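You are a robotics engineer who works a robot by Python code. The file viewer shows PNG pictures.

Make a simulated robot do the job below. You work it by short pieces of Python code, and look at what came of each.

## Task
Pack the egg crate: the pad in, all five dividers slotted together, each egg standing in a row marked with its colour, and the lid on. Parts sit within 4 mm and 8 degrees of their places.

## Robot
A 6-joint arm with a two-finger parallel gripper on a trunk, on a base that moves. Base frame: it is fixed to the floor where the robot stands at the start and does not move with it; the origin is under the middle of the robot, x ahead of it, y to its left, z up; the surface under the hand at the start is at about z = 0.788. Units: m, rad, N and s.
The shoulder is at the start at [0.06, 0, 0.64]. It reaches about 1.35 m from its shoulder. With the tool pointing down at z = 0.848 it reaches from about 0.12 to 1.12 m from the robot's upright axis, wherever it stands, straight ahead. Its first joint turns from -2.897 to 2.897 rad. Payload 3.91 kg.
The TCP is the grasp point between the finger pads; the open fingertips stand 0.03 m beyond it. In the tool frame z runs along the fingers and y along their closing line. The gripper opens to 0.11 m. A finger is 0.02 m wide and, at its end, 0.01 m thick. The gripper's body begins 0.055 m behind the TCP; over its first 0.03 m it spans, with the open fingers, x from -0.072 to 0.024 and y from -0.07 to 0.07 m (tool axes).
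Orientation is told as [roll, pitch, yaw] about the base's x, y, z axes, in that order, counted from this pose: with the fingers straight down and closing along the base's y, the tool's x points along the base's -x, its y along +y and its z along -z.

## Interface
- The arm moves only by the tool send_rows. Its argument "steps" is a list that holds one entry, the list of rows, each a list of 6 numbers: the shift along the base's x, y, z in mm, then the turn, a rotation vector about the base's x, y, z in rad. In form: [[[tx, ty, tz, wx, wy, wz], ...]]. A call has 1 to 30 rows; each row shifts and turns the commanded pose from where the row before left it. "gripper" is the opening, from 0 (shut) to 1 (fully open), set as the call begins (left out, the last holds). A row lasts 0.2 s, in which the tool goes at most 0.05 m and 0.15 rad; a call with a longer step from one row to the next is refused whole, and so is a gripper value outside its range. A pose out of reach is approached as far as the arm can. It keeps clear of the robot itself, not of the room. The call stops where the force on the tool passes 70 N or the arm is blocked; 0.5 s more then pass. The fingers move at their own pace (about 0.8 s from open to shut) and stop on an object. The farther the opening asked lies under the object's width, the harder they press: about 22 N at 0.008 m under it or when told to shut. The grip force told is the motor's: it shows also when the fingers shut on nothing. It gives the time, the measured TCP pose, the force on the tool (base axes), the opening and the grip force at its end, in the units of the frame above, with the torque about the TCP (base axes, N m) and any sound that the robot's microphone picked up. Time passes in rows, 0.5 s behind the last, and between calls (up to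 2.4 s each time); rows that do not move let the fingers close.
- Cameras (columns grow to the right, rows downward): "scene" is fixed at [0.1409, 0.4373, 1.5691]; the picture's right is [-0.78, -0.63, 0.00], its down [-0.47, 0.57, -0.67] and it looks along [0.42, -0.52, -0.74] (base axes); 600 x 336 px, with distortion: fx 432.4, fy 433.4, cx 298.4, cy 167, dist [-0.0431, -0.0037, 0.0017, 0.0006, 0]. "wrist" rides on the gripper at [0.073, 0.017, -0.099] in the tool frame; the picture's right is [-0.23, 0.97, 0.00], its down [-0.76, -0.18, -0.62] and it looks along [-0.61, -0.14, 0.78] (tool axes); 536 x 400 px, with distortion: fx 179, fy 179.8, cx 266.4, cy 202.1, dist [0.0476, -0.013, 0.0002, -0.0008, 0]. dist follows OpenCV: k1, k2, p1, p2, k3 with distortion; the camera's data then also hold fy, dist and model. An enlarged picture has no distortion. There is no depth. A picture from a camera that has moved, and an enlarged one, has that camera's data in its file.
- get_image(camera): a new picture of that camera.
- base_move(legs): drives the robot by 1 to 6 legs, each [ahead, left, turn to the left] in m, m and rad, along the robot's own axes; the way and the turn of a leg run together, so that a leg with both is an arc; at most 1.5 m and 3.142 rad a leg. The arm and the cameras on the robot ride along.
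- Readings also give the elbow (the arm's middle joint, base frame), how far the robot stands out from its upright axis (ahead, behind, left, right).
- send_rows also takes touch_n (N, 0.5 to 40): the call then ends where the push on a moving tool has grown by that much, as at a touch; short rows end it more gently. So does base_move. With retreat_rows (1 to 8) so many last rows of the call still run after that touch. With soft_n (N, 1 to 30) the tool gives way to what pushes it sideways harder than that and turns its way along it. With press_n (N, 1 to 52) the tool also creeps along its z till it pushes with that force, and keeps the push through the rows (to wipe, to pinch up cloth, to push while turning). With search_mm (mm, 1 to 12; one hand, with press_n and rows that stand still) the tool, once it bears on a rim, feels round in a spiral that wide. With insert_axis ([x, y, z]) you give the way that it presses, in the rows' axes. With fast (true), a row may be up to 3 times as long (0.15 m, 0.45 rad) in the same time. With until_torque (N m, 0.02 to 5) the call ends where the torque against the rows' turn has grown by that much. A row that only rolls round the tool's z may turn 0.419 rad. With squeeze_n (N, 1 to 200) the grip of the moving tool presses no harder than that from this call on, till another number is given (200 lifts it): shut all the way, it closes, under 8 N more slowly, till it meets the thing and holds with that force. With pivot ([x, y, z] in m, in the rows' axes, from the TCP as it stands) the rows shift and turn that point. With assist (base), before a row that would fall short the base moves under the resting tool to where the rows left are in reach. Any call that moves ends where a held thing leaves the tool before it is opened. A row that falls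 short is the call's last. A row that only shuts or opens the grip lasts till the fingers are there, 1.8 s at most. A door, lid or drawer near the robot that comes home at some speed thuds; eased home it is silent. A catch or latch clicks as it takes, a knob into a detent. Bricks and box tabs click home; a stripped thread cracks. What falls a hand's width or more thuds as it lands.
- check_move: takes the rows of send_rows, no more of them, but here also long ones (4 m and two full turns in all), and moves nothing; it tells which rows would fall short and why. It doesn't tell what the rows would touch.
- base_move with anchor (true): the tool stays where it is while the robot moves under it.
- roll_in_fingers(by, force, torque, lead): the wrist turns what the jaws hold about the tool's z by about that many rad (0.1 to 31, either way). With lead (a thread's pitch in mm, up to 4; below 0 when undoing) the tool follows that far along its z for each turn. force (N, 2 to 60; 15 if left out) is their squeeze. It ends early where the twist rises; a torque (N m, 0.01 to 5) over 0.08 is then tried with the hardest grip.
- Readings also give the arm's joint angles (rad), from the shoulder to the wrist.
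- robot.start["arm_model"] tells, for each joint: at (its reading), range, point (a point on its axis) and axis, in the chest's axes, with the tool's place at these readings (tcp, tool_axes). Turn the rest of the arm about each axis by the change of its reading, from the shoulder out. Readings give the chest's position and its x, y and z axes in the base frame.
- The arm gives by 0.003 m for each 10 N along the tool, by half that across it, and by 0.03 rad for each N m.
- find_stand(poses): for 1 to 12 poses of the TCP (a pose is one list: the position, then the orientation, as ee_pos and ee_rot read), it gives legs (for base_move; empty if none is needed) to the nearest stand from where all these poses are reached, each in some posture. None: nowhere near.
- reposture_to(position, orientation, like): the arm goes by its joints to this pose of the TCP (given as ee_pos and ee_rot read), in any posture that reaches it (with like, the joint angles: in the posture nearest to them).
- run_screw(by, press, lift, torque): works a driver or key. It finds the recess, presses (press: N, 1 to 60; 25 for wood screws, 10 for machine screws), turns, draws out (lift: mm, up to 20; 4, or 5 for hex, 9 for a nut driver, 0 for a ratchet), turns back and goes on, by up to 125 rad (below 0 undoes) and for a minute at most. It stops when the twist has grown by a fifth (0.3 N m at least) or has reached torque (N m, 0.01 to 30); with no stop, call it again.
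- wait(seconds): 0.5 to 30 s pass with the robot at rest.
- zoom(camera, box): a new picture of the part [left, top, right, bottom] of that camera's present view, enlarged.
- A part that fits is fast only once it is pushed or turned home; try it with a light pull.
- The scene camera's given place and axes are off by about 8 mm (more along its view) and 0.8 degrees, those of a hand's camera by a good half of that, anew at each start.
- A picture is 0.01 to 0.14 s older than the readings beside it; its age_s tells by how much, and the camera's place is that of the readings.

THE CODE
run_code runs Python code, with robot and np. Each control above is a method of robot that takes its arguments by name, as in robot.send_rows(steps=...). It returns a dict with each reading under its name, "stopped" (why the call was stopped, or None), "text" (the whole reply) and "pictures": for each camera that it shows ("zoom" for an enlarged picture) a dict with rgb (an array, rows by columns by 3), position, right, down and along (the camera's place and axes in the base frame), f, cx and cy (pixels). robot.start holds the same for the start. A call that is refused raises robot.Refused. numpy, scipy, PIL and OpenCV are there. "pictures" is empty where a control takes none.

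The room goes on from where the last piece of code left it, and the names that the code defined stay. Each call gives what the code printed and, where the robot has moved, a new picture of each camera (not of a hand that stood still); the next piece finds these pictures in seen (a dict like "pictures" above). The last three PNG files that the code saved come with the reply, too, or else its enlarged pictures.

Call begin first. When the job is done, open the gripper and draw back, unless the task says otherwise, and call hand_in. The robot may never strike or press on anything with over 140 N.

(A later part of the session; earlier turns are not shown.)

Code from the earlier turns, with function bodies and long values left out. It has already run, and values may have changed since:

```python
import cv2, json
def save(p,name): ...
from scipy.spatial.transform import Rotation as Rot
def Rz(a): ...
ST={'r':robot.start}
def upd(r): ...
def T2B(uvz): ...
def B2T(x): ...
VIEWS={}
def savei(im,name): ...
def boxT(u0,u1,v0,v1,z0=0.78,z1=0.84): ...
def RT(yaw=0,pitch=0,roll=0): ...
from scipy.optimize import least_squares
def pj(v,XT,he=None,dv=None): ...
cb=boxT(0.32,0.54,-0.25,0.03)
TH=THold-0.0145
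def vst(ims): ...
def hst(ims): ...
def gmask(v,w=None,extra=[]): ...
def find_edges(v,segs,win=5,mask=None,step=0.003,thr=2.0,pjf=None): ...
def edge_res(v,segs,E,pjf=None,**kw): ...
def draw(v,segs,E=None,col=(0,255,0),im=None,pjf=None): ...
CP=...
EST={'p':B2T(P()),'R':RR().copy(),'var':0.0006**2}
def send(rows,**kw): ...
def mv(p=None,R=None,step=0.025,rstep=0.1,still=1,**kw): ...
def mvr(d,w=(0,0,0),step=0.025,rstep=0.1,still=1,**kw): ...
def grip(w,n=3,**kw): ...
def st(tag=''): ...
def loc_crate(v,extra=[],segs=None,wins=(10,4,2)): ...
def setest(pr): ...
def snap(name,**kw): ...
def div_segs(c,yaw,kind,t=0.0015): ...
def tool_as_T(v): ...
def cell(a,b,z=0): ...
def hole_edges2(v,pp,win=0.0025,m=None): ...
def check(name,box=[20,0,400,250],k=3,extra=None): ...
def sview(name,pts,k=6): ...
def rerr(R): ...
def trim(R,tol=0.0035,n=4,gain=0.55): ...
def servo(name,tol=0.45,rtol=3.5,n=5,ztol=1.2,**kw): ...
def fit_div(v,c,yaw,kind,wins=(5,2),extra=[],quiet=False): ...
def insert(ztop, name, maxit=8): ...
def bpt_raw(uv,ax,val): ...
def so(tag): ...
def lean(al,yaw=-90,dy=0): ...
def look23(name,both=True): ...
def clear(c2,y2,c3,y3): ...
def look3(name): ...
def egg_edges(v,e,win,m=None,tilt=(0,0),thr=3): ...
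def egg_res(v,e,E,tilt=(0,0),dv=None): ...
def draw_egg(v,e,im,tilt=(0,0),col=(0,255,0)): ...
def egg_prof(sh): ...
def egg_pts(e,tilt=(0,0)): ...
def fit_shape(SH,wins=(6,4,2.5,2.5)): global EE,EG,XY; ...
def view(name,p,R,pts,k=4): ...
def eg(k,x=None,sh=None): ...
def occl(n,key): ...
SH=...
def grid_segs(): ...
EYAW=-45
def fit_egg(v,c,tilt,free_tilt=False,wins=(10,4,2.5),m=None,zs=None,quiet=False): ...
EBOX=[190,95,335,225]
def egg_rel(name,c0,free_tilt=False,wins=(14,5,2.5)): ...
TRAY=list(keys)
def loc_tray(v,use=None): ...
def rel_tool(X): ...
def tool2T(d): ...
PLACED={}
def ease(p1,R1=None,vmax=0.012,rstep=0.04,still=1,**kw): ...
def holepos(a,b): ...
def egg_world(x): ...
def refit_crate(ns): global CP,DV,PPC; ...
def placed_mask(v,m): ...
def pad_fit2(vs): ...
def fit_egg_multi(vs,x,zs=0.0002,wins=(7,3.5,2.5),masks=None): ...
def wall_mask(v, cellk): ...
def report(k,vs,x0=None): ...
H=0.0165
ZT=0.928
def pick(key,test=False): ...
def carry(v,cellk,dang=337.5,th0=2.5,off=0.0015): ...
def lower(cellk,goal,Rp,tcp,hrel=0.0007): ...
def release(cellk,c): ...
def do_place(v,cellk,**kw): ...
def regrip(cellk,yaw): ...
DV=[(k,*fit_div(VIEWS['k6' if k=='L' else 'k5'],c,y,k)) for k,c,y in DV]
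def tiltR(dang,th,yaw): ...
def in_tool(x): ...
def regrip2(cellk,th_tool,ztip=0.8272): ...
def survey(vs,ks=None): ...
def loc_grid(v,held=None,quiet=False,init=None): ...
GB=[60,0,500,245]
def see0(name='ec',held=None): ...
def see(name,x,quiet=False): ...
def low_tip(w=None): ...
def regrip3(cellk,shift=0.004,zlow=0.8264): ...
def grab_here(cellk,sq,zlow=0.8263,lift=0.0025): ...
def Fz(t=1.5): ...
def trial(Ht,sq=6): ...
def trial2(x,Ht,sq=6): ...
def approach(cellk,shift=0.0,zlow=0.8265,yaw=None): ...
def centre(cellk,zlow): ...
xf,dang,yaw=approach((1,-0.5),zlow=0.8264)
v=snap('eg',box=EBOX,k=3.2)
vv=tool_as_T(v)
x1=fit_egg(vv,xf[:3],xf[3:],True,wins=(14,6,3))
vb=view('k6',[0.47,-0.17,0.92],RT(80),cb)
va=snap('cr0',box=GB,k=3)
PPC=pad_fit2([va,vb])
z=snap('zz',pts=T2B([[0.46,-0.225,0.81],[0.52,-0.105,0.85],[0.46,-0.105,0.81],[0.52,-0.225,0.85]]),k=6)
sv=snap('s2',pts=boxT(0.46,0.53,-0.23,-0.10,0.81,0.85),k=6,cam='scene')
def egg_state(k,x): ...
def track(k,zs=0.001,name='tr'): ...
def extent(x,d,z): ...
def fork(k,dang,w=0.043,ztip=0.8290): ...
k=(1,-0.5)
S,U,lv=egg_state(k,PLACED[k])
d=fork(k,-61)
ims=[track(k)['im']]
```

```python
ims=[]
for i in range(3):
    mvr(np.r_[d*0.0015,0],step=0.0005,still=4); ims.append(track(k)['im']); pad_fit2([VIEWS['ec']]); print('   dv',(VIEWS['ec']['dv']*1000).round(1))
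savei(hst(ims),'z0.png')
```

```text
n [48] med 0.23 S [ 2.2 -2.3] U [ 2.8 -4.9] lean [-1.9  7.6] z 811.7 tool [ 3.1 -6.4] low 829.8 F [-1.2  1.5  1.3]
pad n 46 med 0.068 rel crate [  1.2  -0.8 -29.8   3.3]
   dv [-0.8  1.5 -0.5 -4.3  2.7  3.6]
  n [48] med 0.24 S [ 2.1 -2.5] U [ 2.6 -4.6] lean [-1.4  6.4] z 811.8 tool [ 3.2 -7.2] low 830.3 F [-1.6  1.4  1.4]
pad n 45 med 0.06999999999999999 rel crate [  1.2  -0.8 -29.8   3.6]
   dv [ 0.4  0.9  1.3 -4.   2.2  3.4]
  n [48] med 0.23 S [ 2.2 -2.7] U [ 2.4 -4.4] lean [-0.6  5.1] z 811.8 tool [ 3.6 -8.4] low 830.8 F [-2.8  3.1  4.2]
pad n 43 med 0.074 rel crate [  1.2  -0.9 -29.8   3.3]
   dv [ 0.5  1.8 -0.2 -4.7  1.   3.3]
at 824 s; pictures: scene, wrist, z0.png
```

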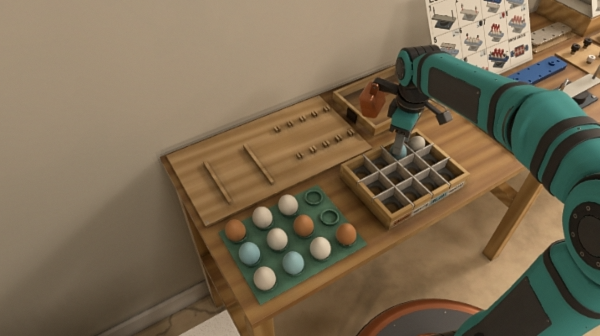

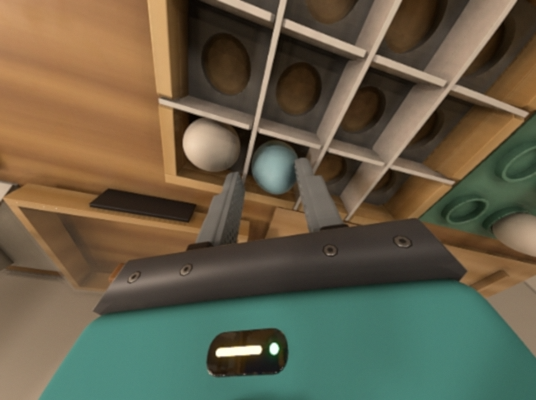

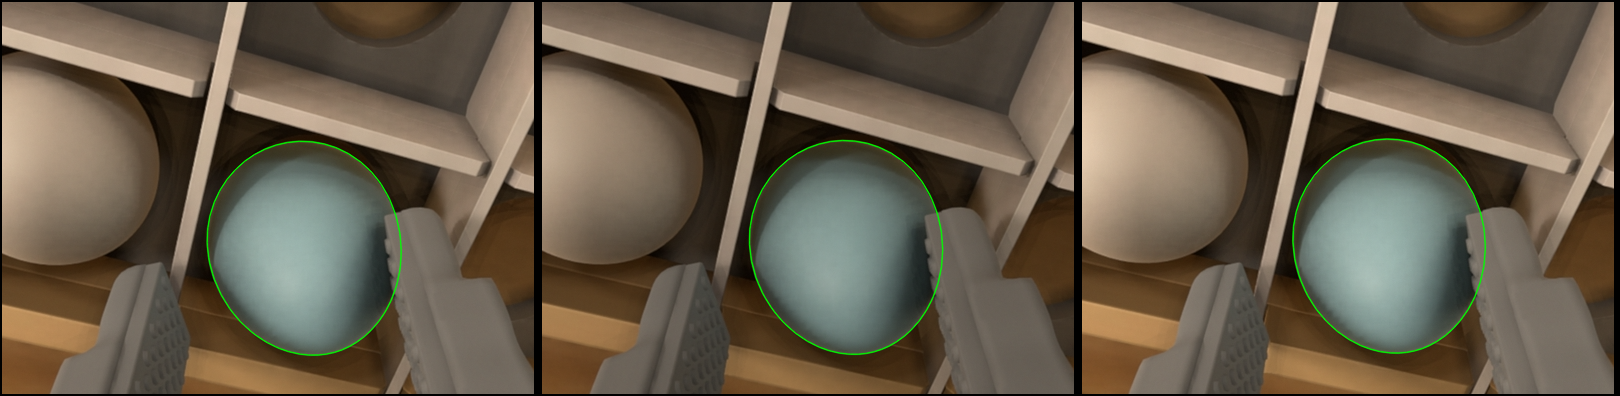

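```python
mvr(np.r_[-d*0.004,0],step=0.001,still=3); track(k)
mvr(np.r_[-d*0.0058,0],step=0.001,still=3); PLACED[k]=np.r_[holepos(*k)[:2]+[0.0023,0.0008],0.8108,np.radians([-13,-1])]; track(k)
mvr([0,0,0.8285-low_tip()],still=3); v=track(k); print('before',Fz(1.0))
grip(0.0,n=8,squeeze_n=5); print('closed',Fz(1.0),ST['r']['grip_width'],ST['r']['finger_force']); ims=[track(k)['im']]
for i in range(4):
    r=mvr([0,0,0.0006],still=0); print('lift',B2T(r['contact_force']).round(1),Fz(0.8),ST['r']['grip_width'],ST['r']['finger_force'])
ims.append(track(k,zs=0.003)['im'])
savei(hst(ims),'z0.png')
```

```text
n [49] med 0.17 S [ 1.8 -2.3] U [ 2.4 -4.4] lean [-1.7  6.3] z 811.7 tool [ 2.1 -6.3] low 828.9 F [ 0.3  0.1 -0. ]
  n [49] med 0.15 S [1.9 0.4] U [ 2.4 -4.5] lean [-1.4 14.3] z 811.0 tool [-0.5 -0.8] low 829.3 F [-0.4 -0.1  0.1]
  n [48] med 0.18 S [1.9 0.4] U [ 2.4 -4.5] lean [-1.3 14.3] z 811.0 tool [-0.8 -1.2] low 828.1 F [ 0.2 -0.1  0. ]
before [-0.02 -0.11  0.08]
closed [-0.25 -0.17  0.22] 0.0334 4.6
  n [36] med 0.19 S [ 2.2 -1.2] U [ 1.8 -5.3] lean [ 1.1 11.8] z 810.0 tool [-0.7 -0.6] low 828.3 F [-0.2 -0.2  0.2]
lift [-0.9 -0.  -0.4] [-0.53 -0.12  0.01] 0.0334 4.7
lift [-0.7  0.3  1.5] [-0.66 -0.16  1.47] 0.0314 4.1
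lift [0.  0.9 0.3] [-0.   -0.23 -0.34] 0.031 3.2
lift [ 0.1 -0.3 -0.1] [ 0.17  0.09 -0.61] 0.0309 3.6
  n [38] med 0.18 S [ 2.  -0.8] U [ 1.1 -4.3] lean [ 2.8 10.4] z 809.9 tool [-0.5 -0.5] low 831.4 F [ 0.2  0.1 -0.6]
at 838 s; pictures: scene, wrist, z0.png
```

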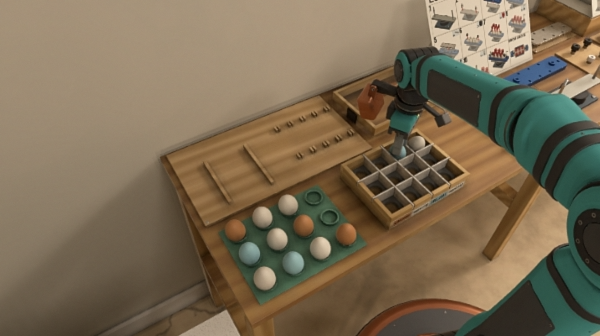

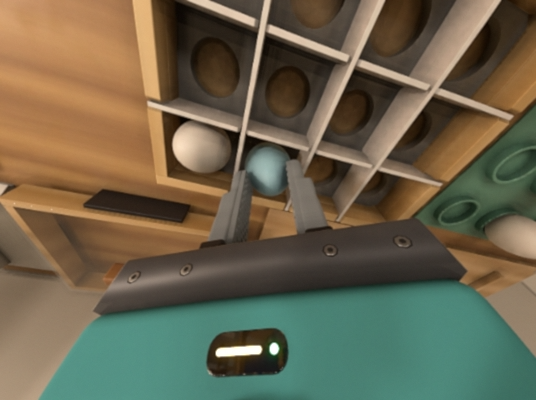

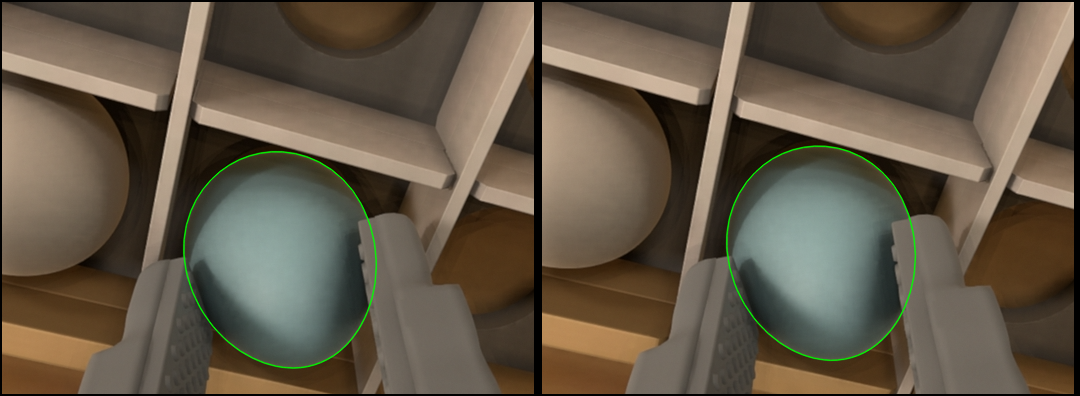

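```python
import inspect
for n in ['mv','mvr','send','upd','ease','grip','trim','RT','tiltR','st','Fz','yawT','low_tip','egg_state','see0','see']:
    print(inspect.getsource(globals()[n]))
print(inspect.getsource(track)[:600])
print(ST['r']['text'])
v=snap('now',box=[90,0,470,245],k=3.2)
from PIL import Image
Image.fromarray(v['rgb']).save('z0.png')
```

```text
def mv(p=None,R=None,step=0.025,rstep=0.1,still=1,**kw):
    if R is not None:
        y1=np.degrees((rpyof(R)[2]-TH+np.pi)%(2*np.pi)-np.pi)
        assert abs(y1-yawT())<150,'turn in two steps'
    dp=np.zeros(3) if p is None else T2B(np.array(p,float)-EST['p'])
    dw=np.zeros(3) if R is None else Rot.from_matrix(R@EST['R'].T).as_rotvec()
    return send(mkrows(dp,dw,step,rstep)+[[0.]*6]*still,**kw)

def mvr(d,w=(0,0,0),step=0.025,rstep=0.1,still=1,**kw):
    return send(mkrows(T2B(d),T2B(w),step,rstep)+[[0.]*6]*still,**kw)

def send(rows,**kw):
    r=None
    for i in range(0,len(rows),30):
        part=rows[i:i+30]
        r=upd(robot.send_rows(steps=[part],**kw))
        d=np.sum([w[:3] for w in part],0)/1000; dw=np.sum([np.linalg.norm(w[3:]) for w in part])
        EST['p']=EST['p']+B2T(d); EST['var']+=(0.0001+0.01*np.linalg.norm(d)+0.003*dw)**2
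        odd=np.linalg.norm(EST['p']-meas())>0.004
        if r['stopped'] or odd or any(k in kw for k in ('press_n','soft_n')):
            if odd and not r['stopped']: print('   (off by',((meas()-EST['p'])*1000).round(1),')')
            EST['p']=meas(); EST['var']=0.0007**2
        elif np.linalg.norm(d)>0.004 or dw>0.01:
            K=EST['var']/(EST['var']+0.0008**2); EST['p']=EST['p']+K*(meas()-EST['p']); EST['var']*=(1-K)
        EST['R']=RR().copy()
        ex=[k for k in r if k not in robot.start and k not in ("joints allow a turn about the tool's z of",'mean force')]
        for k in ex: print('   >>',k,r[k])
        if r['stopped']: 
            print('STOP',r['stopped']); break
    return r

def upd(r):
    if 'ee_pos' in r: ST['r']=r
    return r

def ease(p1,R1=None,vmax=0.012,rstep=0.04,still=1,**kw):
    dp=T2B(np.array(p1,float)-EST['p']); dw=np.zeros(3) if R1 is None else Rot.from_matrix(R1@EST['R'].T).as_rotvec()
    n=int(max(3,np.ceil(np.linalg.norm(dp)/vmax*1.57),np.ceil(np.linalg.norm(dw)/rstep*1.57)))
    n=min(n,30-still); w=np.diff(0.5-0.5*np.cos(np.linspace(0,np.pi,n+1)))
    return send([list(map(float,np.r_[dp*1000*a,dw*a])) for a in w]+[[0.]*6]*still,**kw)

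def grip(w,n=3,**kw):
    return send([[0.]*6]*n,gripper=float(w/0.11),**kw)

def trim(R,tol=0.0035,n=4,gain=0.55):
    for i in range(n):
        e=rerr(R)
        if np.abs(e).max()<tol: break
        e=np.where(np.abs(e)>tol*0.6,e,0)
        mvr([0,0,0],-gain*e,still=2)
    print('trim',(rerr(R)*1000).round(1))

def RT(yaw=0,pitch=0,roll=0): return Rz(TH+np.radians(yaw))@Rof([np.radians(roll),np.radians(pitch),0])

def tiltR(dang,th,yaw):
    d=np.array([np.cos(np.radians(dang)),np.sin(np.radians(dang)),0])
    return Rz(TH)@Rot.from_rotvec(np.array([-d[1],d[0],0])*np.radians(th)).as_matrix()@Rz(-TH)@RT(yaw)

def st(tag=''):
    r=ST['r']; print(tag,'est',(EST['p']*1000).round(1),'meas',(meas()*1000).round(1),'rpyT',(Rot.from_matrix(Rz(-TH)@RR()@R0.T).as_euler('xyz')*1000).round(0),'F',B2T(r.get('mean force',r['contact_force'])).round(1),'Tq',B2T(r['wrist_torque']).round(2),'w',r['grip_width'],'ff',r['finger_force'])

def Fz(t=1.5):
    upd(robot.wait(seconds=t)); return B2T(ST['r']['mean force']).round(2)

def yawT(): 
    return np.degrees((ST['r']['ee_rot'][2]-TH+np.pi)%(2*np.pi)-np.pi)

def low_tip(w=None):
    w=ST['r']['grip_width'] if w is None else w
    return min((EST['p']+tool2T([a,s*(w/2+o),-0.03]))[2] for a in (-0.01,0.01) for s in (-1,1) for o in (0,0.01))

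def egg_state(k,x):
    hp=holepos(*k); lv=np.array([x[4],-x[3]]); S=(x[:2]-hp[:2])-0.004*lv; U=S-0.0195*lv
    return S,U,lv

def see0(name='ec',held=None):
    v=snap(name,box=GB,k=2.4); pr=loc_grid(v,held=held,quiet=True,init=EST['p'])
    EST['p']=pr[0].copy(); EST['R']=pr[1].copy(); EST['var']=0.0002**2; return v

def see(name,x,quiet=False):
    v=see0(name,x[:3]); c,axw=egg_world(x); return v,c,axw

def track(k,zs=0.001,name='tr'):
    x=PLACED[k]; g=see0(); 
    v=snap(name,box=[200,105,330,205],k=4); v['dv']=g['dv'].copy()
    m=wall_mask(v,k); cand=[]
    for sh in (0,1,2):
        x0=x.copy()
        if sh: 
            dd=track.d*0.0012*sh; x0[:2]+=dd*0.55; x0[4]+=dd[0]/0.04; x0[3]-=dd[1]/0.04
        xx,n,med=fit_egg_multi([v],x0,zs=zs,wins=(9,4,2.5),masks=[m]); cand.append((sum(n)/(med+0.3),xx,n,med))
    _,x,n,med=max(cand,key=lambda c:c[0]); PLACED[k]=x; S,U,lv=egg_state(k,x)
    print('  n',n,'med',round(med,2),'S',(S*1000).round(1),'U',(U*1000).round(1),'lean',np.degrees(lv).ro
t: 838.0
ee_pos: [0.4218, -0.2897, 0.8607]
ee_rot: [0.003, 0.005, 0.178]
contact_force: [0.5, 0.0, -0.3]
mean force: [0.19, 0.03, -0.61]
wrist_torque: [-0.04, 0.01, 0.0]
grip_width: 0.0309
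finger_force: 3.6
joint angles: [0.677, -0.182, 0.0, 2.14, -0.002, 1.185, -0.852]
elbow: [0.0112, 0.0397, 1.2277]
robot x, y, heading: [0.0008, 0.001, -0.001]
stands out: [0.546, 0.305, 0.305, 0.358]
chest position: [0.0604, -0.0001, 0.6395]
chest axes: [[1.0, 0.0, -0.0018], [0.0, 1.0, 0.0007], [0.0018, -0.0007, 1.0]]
at 838 s; pictures: z0.png
```

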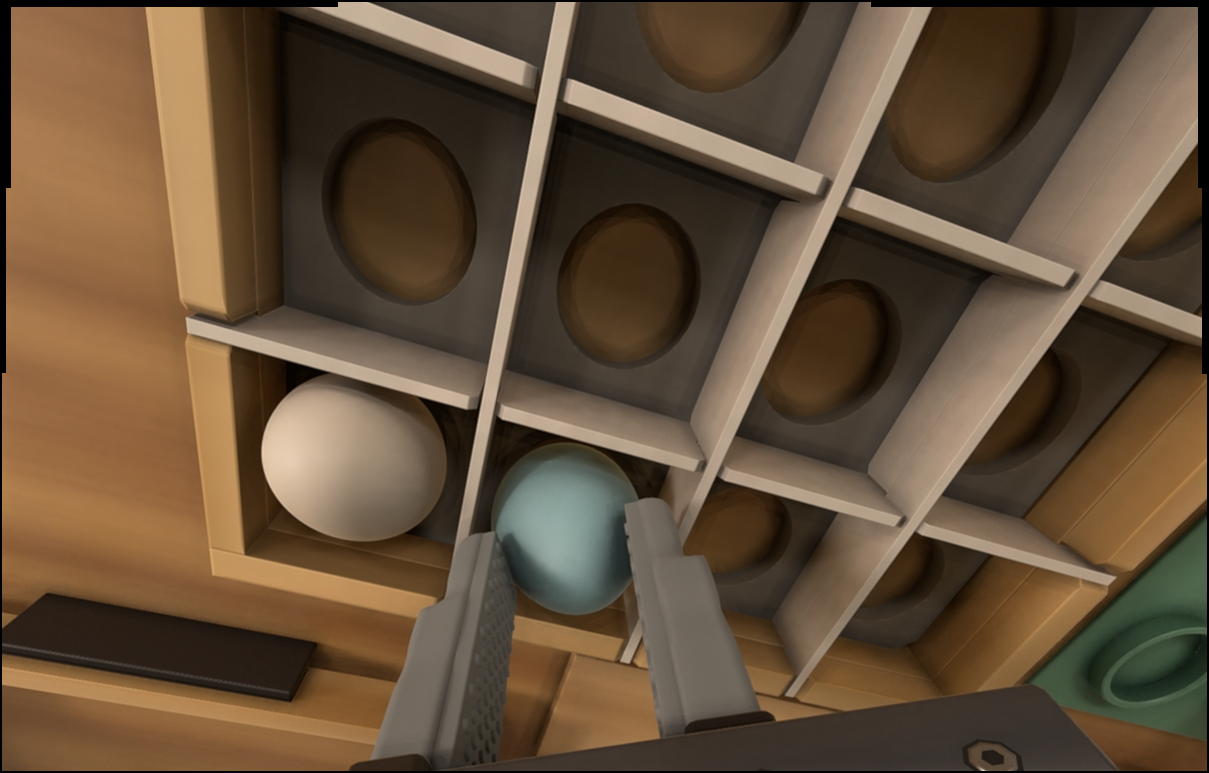

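```python
k=(1,-0.5)
ims=[]
for i in range(3):
    mvr([0,0,0.0006],step=0.0002,still=2); print(Fz(1.5),ST['r']['grip_width'],ST['r']['finger_force'])
    v=track(k,zs=0.003); ims.append(v['im'])
savei(hst(ims),'z0.png')
```

```text
[0.25 0.15 2.97] 0.0291 3.3
  n [38] med 0.16 S [ 2.3 -0.5] U [ 1.  -4.4] lean [ 3.8 11.4] z 809.5 tool [-0.4  0.2] low 833.2 F [0.2 0.1 3. ]
[0.06 0.4  3.56] 0.0277 4.5
  n [34] med 0.09 S [ 2.2 -0.6] U [ 1.  -4.8] lean [ 3.4 12.4] z 809.2 tool [-1.2  0.5] low 833.9 F [0.1 0.4 3.6]
[-0.28  0.67  2.92] 0.0274 3.6
  n [36] med 0.09 S [ 2.4 -0.9] U [ 0.9 -5.1] lean [ 4.3 12.3] z 809.1 tool [-0.6  0.2] low 834.2 F [-0.3  0.7  2.9]
at 846 s; pictures: scene, wrist, z0.png
```

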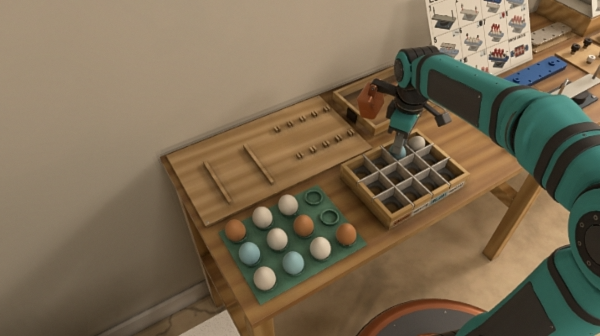

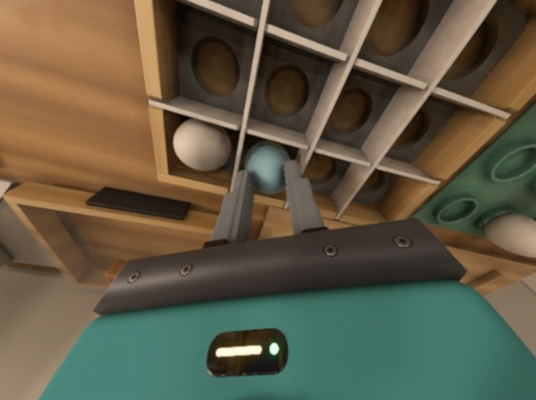

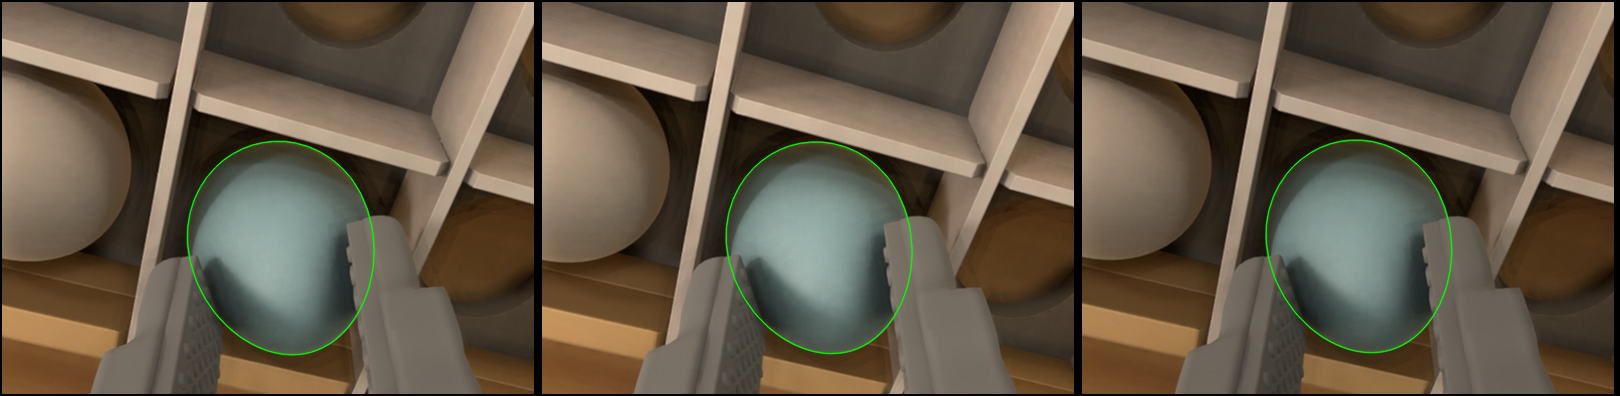

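```python
grip(0.046,n=4); mvr([0,0,0.03],step=0.005)
st()
v=snap('now',box=[90,0,470,245],k=3.2)
Image.fromarray(v['rgb']).save('z0.png')
```

```text
 est [ 492.1 -137.3  894.1] meas [ 491.2 -138.6  893.1] rpyT [ -2.   2. 504.] F [-0.3 -0.1 -0.2] Tq [-0.01  0.02  0.02] w 0.0464 ff 0.0
at 849 s; pictures: scene, wrist, z0.png
```

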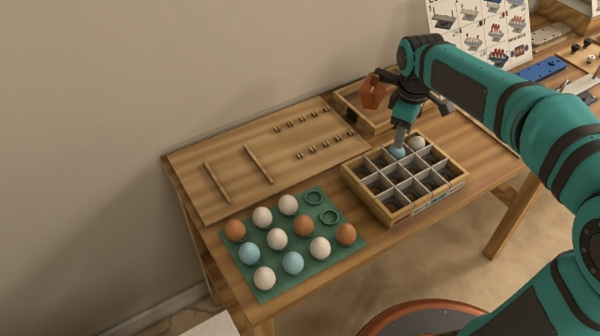

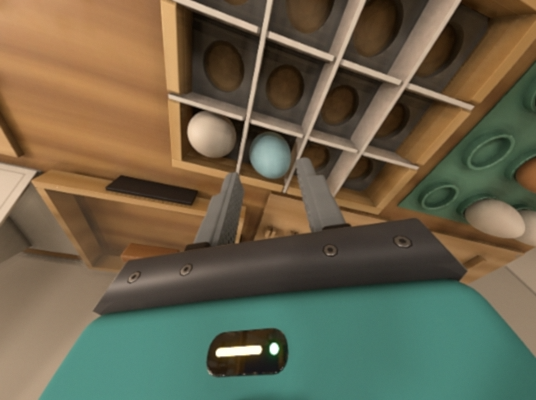

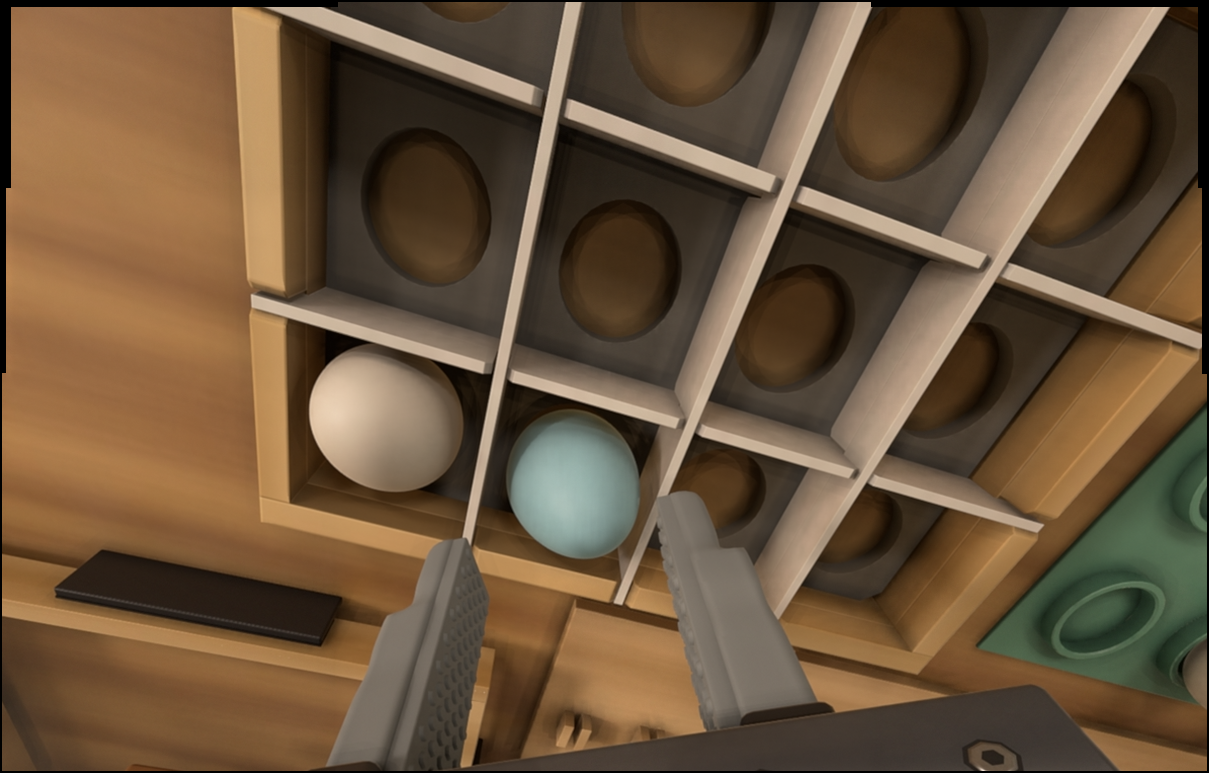

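```python
names=[]
ctr=np.array([0.492,-0.165,0.0])
def look(name,yaw,p):
    mv(p,RT(yaw),still=2,gripper=0.9); upd(robot.wait(seconds=0.7))
    v=snap(name,box=[70,0,470,260],k=3); names.append(name); return v
mvr([0,0,0.012])
look('m0',29,[0.505,-0.155,0.905])
look('m1',90,[0.485,-0.135,0.905])
look('m2',-10,[0.500,-0.150,0.905])
look('m3',-80,[0.470,-0.180,0.905])
look('m4',-140,[0.465,-0.165,0.905])
for n in names: loc_crate(VIEWS[n])
refit_crate(names)
for n in names: loc_grid(VIEWS[n])
ims=[cv2.resize(draw(VIEWS[n],VIEWS[n]['segs'],VIEWS[n]['E']),None,fx=0.5,fy=0.5,interpolation=cv2.INTER_AREA) for n in names]
savei(vst([hst(ims[:3]),hst(ims[3:]+[ims[0]*0])]),'z0.png')
print(CP,PPC)
```

```text
loc_crate n 174 med px 0.13 dv [ 0.2  0.1  1.5 -1.4  0.6  1.3]
loc_crate n 226 med px 0.05 dv [ 0.1  0.  -0.2  0.  -0.5  1.7]
loc_crate n 201 med px 0.22 dv [-0.5  0.2 -0.2 -1.1  0.6 -0.1]
loc_crate n 198 med px 0.05 dv [ 1.4 -0.1 -0.  -0.8 -0.4  1.3]
loc_crate n 262 med px 0.13 dv [ 0.6  0.2  1.5 -1.  -4.5 -1. ]
crate moved [-0.5 -0.1  0. ] -0.6
grid n 328 med 0.41 dv [-0.3  1.4  1.6 -6.4  0.4  3. ]
grid n 318 med 0.28 dv [-1.4  1.2  0.2 -2.9 -6.3  2.9]
grid n 300 med 0.26 dv [-1.2  2.1 -0.5 -8.6  0.1  1.7]
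grid n 301 med 0.21 dv [-0.1  1.5  0.3 -6.  -5.6  3.5]
grid n 395 med 0.34 dv [ 0.2  1.   1.3 -2.5 -4.   1.8]
[ 0.4354 -0.1096  0.8261  0.0079  0.0836  0.1116  0.0089] [ 0.4364 -0.1101  0.7963  0.0136  0.0557  0.0557  0.0176]
at 868 s; pictures: scene, wrist, z0.png
```

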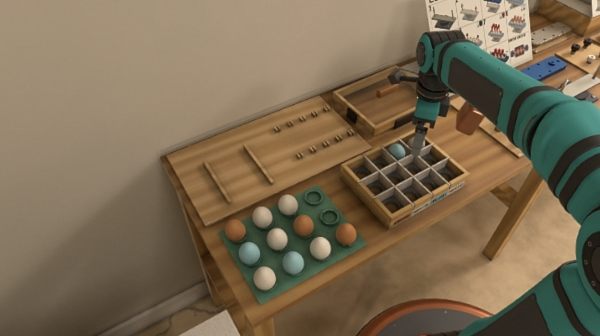

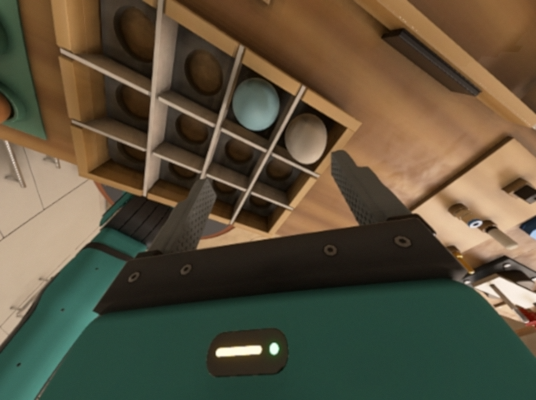

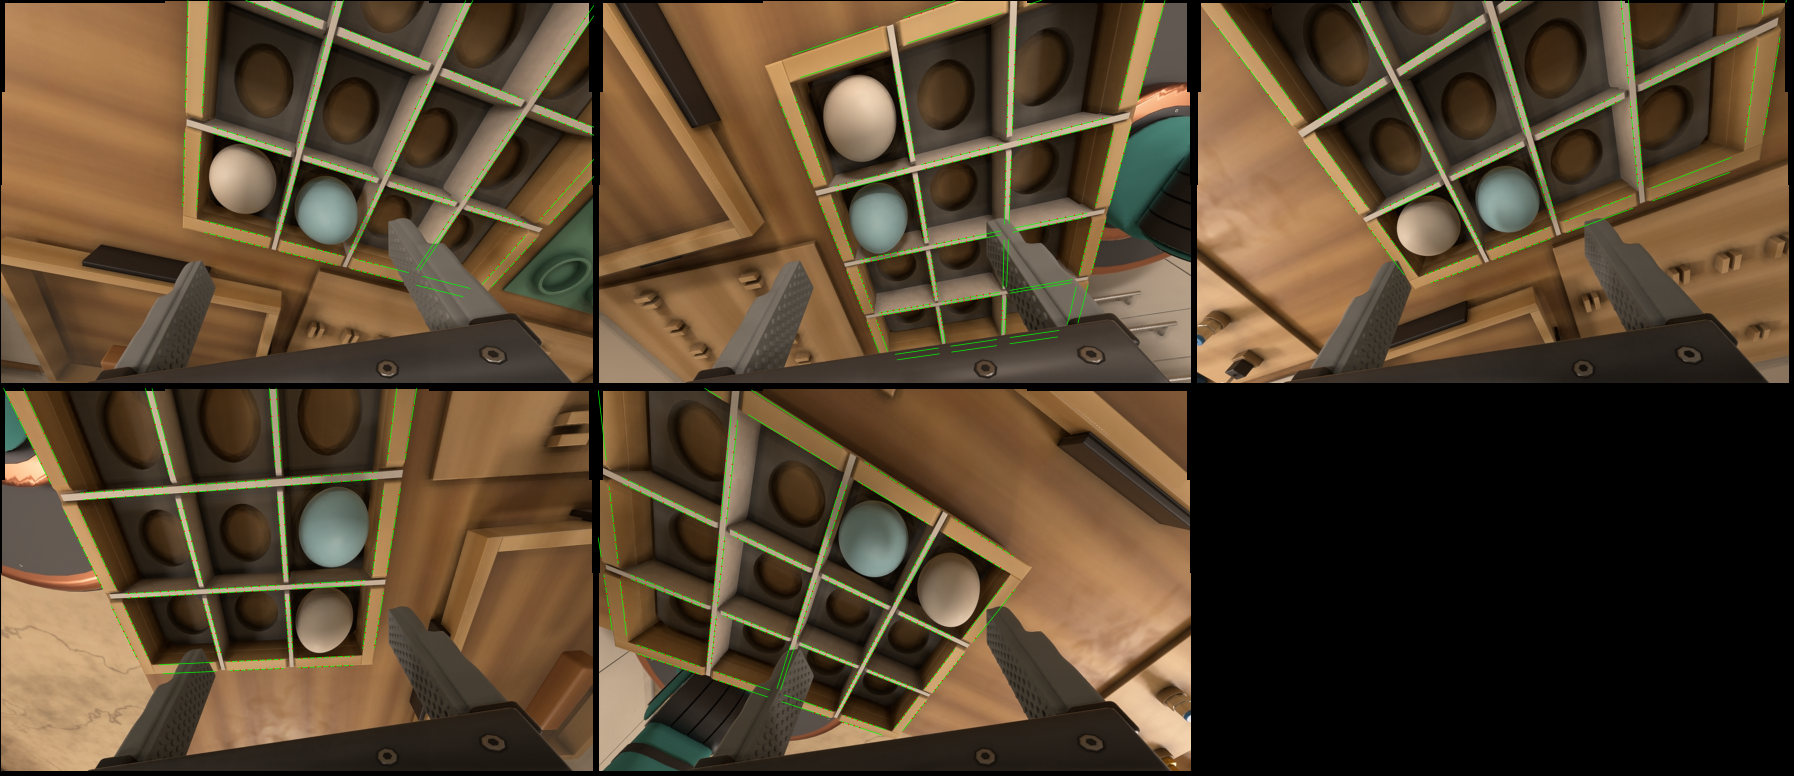

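```python
for n in names: loc_crate(VIEWS[n])
print([(k,(c*1000).round(1),round(y*1000,1)) for k,c,y in DV])
DVn=[]
for i,(kind,c,y) in enumerate(DV):
    n_=np.array([-np.sin(y),np.cos(y),0])
    x=np.array([0.,y])
    for win in (4,2.5,2):
        Es=[]
        for n in names:
            v=VIEWS[n]; m=placed_mask(v,gmask(v)); m=gmask(v) if m is None else m
            Es.append(find_edges(v,div_segs(c+n_*x[0],x[1],kind),win=win,mask=m))
        f=lambda x: np.concatenate([edge_res(VIEWS[n],div_segs(c+n_*x[0],x[1],kind),E) for n,E in zip(names,Es) if len(E)])
        s=least_squares(f,x,x_scale=0.001,loss='soft_l1' if win>3 else 'cauchy',f_scale=0.7); x=s.x
    print(kind,len(s.fun),np.median(np.abs(s.fun)).round(2),'shift',round(x[0]*1000,2),'yaw',round(x[1]*1000,1))
    DVn.append((kind,c+n_*x[0],x[1]))
DV=DVn
for n in names: loc_grid(VIEWS[n])
vs=[VIEWS[n] for n in names]
PPC=pad_fit2(vs)
for k in PLACED:
    ms=[wall_mask(v,k) for v in vs]
    x,n,med=fit_egg_multi(vs,PLACED[k],zs=0.01,wins=(12,6,3,2.5),masks=ms); PLACED[k]=x
    S,U,lv=egg_state(k,x); print(k,n,round(med,2),(x[:3]*1000).round(1),'lean',np.degrees(lv).round(1),'S',(S*1000).round(1),'U',(U*1000).round(1))
ims=[]
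for v in vs:
    im=v['rgb'].copy()
    for k,x in PLACED.items(): im=draw_egg(v,np.r_[x[:3],SH],im,x[3:])
    q=pj(v,np.array([[0.492,-0.165,0.815]]))[0].astype(int); x0=np.clip(q[0]-230,0,im.shape[1]-460); y0=np.clip(q[1]-230,0,im.shape[0]-460)
    ims.append(im[y0:y0+460,x0:x0+460])
savei(vst([hst(ims[:3]),hst(ims[3:]+[ims[0]*0])]),'z0.png')
```

```text
loc_crate n 174 med px 0.12 dv [-0.3  0.1  1.5 -1.1  1.1  0.7]
loc_crate n 226 med px 0.05 dv [-0.4  0.  -0.2  0.1 -0.3  1.1]
loc_crate n 201 med px 0.22 dv [-1.   0.2 -0.3 -0.9  0.4 -0.6]
loc_crate n 198 med px 0.05 dv [ 0.9 -0.1 -0.  -0.8 -0.5  0.7]
loc_crate n 262 med px 0.13 dv [ 0.1  0.2  1.5 -1.1 -4.4 -1.6]
[('L', array([ 407.8, -109.8,  825.6]), np.float64(-1559.6)), ('L', array([ 463.5, -109.3,  825.6]), np.float64(-1559.0)), ('S', array([ 435.9, -164.9,  825.6]), np.float64(9.7)), ('S', array([ 435.4, -109.7,  825.6]), np.float64(10.7)), ('S', array([435. , -54.1, 825.6]), np.float64(9.1))]
L 454 0.34 shift 0.24 yaw -1561.1
L 589 0.25 shift 0.38 yaw -1562.2
S 505 0.23 shift -0.51 yaw 5.5
S 465 0.32 shift -0.47 yaw 9.0
S 325 0.52 shift 0.01 yaw 8.1
grid n 329 med 0.22 dv [-0.3 -0.2  1.2  0.3  0.5  1.1]
grid n 342 med 0.21 dv [-1.2  0.1 -0.   0.3 -4.1  1.2]
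grid n 311 med 0.19 dv [-1.1  0.2 -0.2 -0.3  0.1 -0.3]
grid n 300 med 0.17 dv [ 0.7 -0.   0.1 -0.8 -1.4  1. ]
grid n 414 med 0.23 dv [ 0.2 -0.4  1.2  1.3 -3.7 -2. ]
pad n 212 med 0.062 rel crate [  1.5  -1.  -29.8   0.9]
(1, -1.5) [54, 60, 53, 52, 59] 0.15 [ 491.4 -194.7  810.4] lean [-16.  -10.9] S [-0.8 -0.3] U [4.6 3.4]
(1, -0.5) [60, 51, 60, 60, 53] 0.2 [ 494.9 -136.2  810.3] lean [ 2.7 16.5] S [1.8 0.6] U [ 0.9 -5. ]
at 868 s; pictures: z0.png
```

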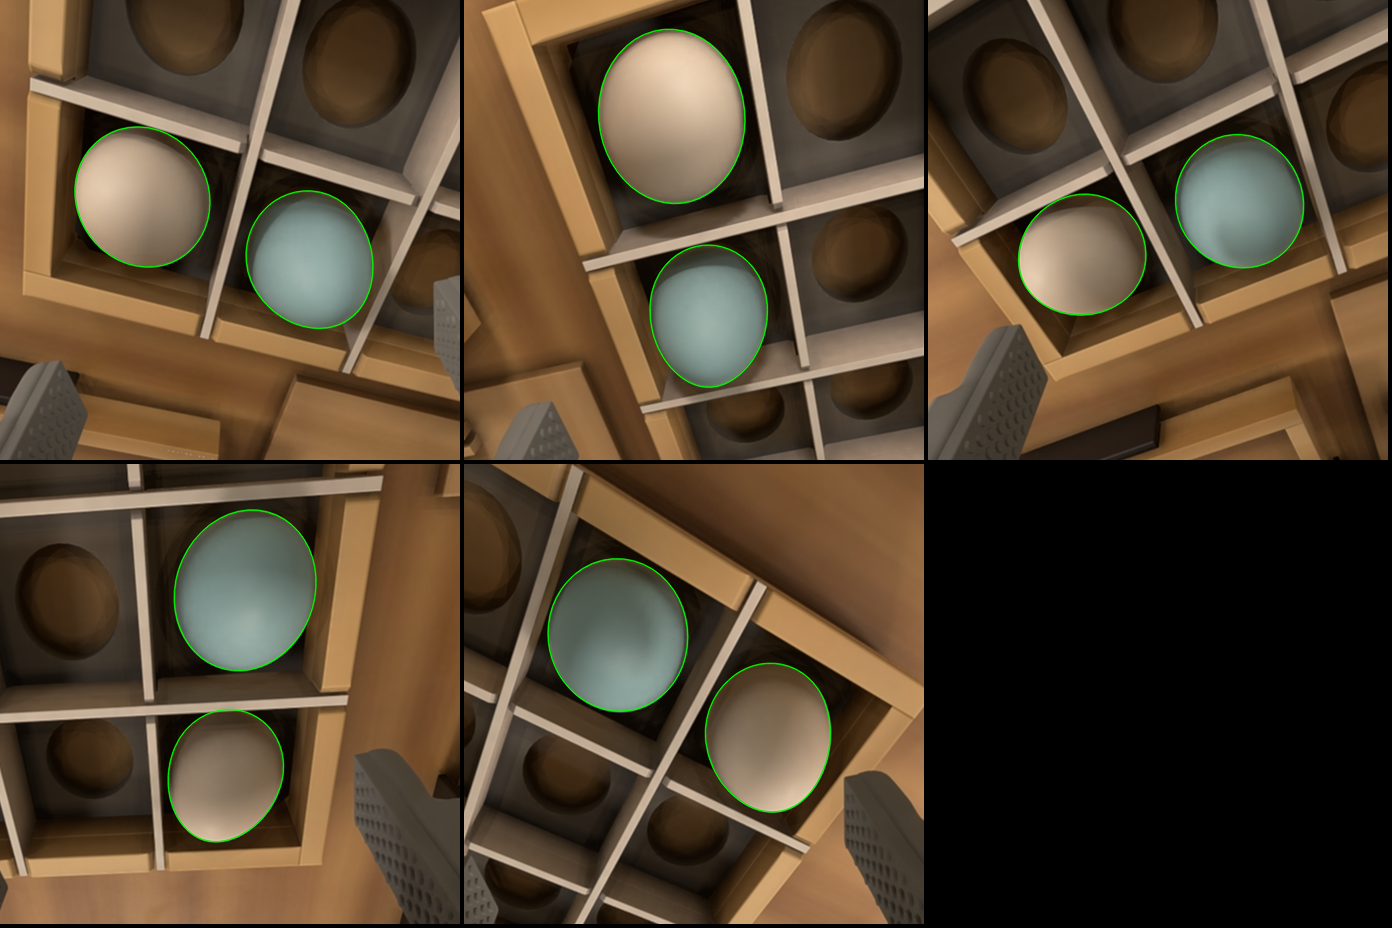

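```python
import time; print(TRAY, H, EYAW, ZT)
v=pick((0,0)); TRAY.remove((0,0))
savei(v['im'],'z1.png')
savei(do_place(v,(1,1.5),dang=330,th0=2.5,off=0.0014),'z0.png')
S,U,lv=egg_state((1,1.5),PLACED[(1,1.5)]); print(S*1000,U*1000)
```

```text
[(0, 0), (0, 1), (0, 2), (0, 3), (1, 1), (1, 2), (1, 3), (2, 1), (2, 2), (2, 3)] 0.0165 -45 0.928
trim [ 1.9  1.5 -2.3]
egg n 52 med 0.11 c [  1.8   0.5 -48.5] tilt [0.7 1.2]
egg n 53 med 0.14 c [  0.5   0.3 -46.3] tilt [0.7 1.2]
egg n 39 med 0.13 c [ -0.1   0.1 -45.6] tilt [1.  0.2]
picked (0, 0) brown w 0.0346 0.0346 ff 5.3
trim [ 0.8  4.6 -0.6]
egg n 39 med 0.17 c [ -0.3   0.1 -45.2] tilt [ 0.8 -0.4]
 hover err [-0.  -1.4 42.6] lean [ 2.3 -1.2]
 err [-1.5  0.1  6.2]
 err [-1.2 -0.7  2.1] n 269
 err [-0.1 -0.2  1.3] n 265
 lean [ 2.2 -1.3] tips z 827.9
grid n 309 med 0.24 dv [-0.6  1.   1.8  0.9 -2.9  1.2]
(1, 1.5) n [56] med 0.14 off [ 1.9 -1.1] lean(u,v) [ 3.3 -2.4] |lean| 4.0 z 811.4
[ 1.6558 -0.92  ] [ 0.542 -0.111]
at 897 s; pictures: scene, wrist, z1.png, z0.png
```

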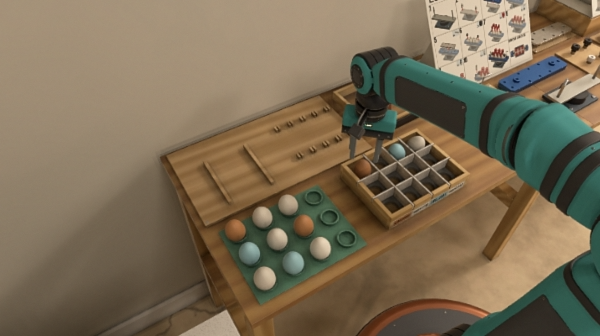

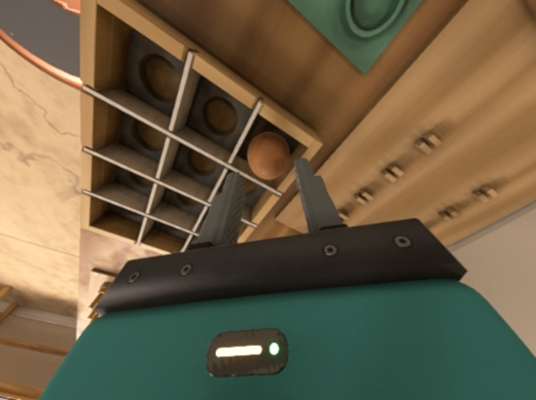

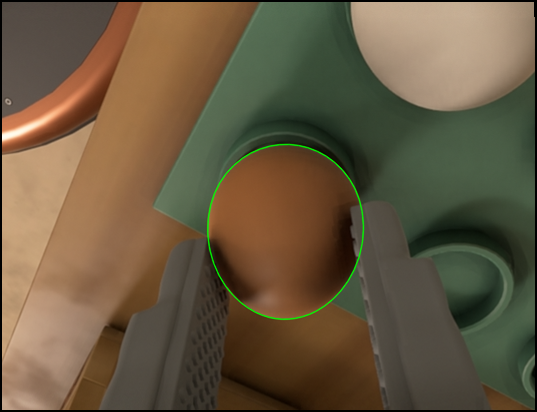

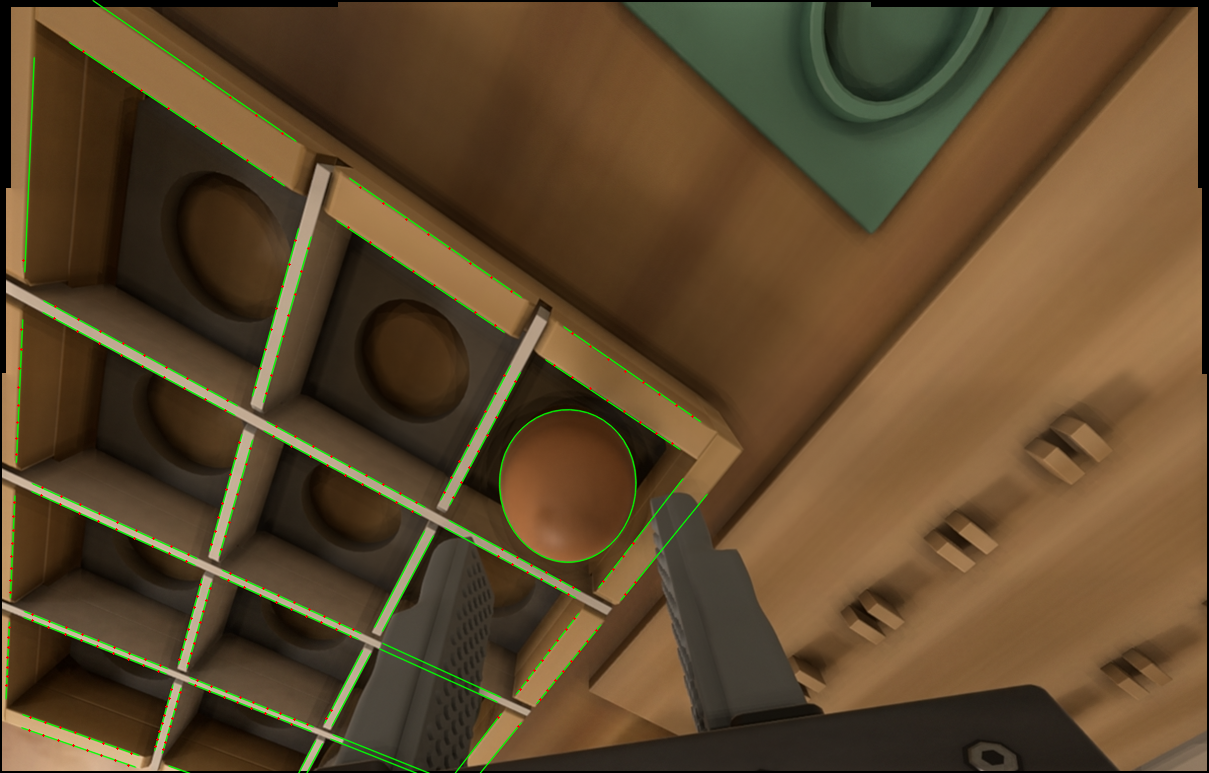

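```python
TIPZ=0.0308
def egg_cloud(x,n=90):
    th=np.linspace(-0.2,1.2,n); ph=np.linspace(0,2*np.pi,240,endpoint=False); T_,P_=np.meshgrid(th,ph); T_=T_.ravel();P_=P_.ravel()
    b=np.where(T_>0,SH[2],SH[1]); a=SH[0]
    X=np.c_[a*np.cos(T_)*np.cos(P_),a*np.cos(T_)*np.sin(P_),b*np.sin(T_)]; N=X/np.c_[np.full(len(b),a*a),np.full(len(b),a*a),b*b]; N/=np.linalg.norm(N,axis=1)[:,None]
    Rm=Rot.from_rotvec([x[3],x[4],0]).as_matrix(); return X@Rm.T+x[:3],N@Rm.T,X[:,2]
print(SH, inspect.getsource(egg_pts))
def fpts(w):
    xs=np.linspace(-0.01,0.01,21); ys=np.linspace(0,0.01,6); zs=np.linspace(0,0.014,15); P=[]
    for s in (-1,1):
        P+=[[a,s*(w/2+o),TIPZ] for a in xs for o in ys]+[[a,s*(w/2+o),TIPZ-z] for a in (-0.01,0.01) for o in ys for z in zs]+[[a,s*(w/2+0.01),TIPZ-z] for a in xs for z in zs[::2]]
    return np.array(P)
def wall_d(P):
    d=np.full(len(P),1.)
    def comb(lat,top): # lat>0 outside
        dz=P[:,2]-top; return np.where((lat>0)&(dz>0),np.hypot(lat,dz),np.maximum(lat,dz))
    for kind,c,y in DV:
        n=np.array([-np.sin(y),np.cos(y),0]); d=np.minimum(d,comb(np.abs((P-c)@n)-0.0015,c[2]))
    Q=(P-CP[:3])@Rz(CP[3]); d=np.minimum(d,comb(np.minimum(CP[4]-np.abs(Q[:,0]),CP[5]-np.abs(Q[:,1])),CP[2]))
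    return d
def clear(p,R,w): return wall_d(p+fpts(w)@(Rz(-TH)@R).T).min()
def contacts(cl,p,R):
    X,N,h=cl; RT_=Rz(-TH)@R; Q=(X-p)@RT_; ok=np.where((np.abs(Q[:,0])<=0.0095)&(Q[:,2]<=TIPZ))[0]
    i=ok[np.argmax(Q[ok,1])]; j=ok[np.argmin(Q[ok,1])]; l=X[i]-X[j]; l/=np.linalg.norm(l)
    return dict(w=Q[i,1]-Q[j,1],yc=(Q[i,1]+Q[j,1])/2,ang=np.degrees([np.arccos(N[i]@l),np.arccos(-N[j]@l)]),h=h[[i,j]],xc=Q[[i,j],0])
def plan(x,R,mar=0.0007,extra=0.0025,xs=np.arange(-0.009,0.0091,0.001)):
    cl=egg_cloud(x); RT_=Rz(-TH)@R; ax=Rot.from_rotvec([x[3],x[4],0]).apply([0,0,1]); out=[]
    for xo in xs:
        for h in np.arange(0.009,0.022,0.0004):
            p=x[:3]+ax*h-RT_[:,2]*TIPZ+RT_[:,0]*xo; c=contacts(cl,p,R); p=p+RT_[:,1]*c['yc']
            if clear(p,R,c['w']+extra)>=mar: out.append((c['ang'].max(),xo,h,p,c)); break
    return out
k=(1,-1.5); x=PLACED[k]
for yaw in (-135,-140,-145):
  for th in (0,15,20,25,30):
    out=plan(x,tiltR(yaw+360,th,yaw)); a,xo,h,p,c=min(out,key=lambda o:o[0])
    print(yaw,th,'ang',c['ang'].round(1),'xo',round(xo*1000),'h',(c['h']*1000).round(1),'w',round(c['w']*1000,1),'xc',(c['xc']*1000).round(1))
x0=np.array([0,0,0.8,0,0.]); 
for h in (0.0145,0.0165,0.018):
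    c=contacts(egg_cloud(x0),np.array([0,0,0.83+h]),RT(0)); print('tray',h,c['ang'].round(1),c['w'])
savei(v['im'],'z1.png')
```

```text
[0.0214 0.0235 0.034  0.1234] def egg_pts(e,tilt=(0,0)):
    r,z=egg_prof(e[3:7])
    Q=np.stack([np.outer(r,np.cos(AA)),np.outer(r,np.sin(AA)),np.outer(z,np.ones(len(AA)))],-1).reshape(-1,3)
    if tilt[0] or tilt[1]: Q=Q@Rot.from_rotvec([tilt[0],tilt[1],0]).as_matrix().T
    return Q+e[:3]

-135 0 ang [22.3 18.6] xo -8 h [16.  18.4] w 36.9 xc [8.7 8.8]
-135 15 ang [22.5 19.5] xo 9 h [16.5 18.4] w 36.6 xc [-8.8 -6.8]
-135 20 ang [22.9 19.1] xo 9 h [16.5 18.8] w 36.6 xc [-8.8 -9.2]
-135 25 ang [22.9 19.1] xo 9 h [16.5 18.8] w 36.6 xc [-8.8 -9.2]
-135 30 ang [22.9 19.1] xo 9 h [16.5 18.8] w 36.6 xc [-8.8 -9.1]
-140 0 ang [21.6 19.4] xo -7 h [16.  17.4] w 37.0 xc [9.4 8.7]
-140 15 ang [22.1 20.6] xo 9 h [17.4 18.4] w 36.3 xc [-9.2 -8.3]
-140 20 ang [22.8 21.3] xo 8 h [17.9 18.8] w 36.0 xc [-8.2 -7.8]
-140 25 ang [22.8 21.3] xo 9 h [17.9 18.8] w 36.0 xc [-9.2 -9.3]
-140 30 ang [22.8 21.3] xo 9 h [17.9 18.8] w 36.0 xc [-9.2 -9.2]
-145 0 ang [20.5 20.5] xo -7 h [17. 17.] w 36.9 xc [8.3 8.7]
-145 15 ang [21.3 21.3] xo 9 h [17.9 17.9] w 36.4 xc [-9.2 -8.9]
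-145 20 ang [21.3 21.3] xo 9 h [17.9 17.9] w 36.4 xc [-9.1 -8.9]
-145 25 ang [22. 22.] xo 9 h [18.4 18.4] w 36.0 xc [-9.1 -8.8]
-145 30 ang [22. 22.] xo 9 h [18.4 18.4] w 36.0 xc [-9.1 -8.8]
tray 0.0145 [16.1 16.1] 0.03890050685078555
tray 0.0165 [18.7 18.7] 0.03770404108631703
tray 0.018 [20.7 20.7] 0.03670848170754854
at 897 s; pictures: z1.png
```

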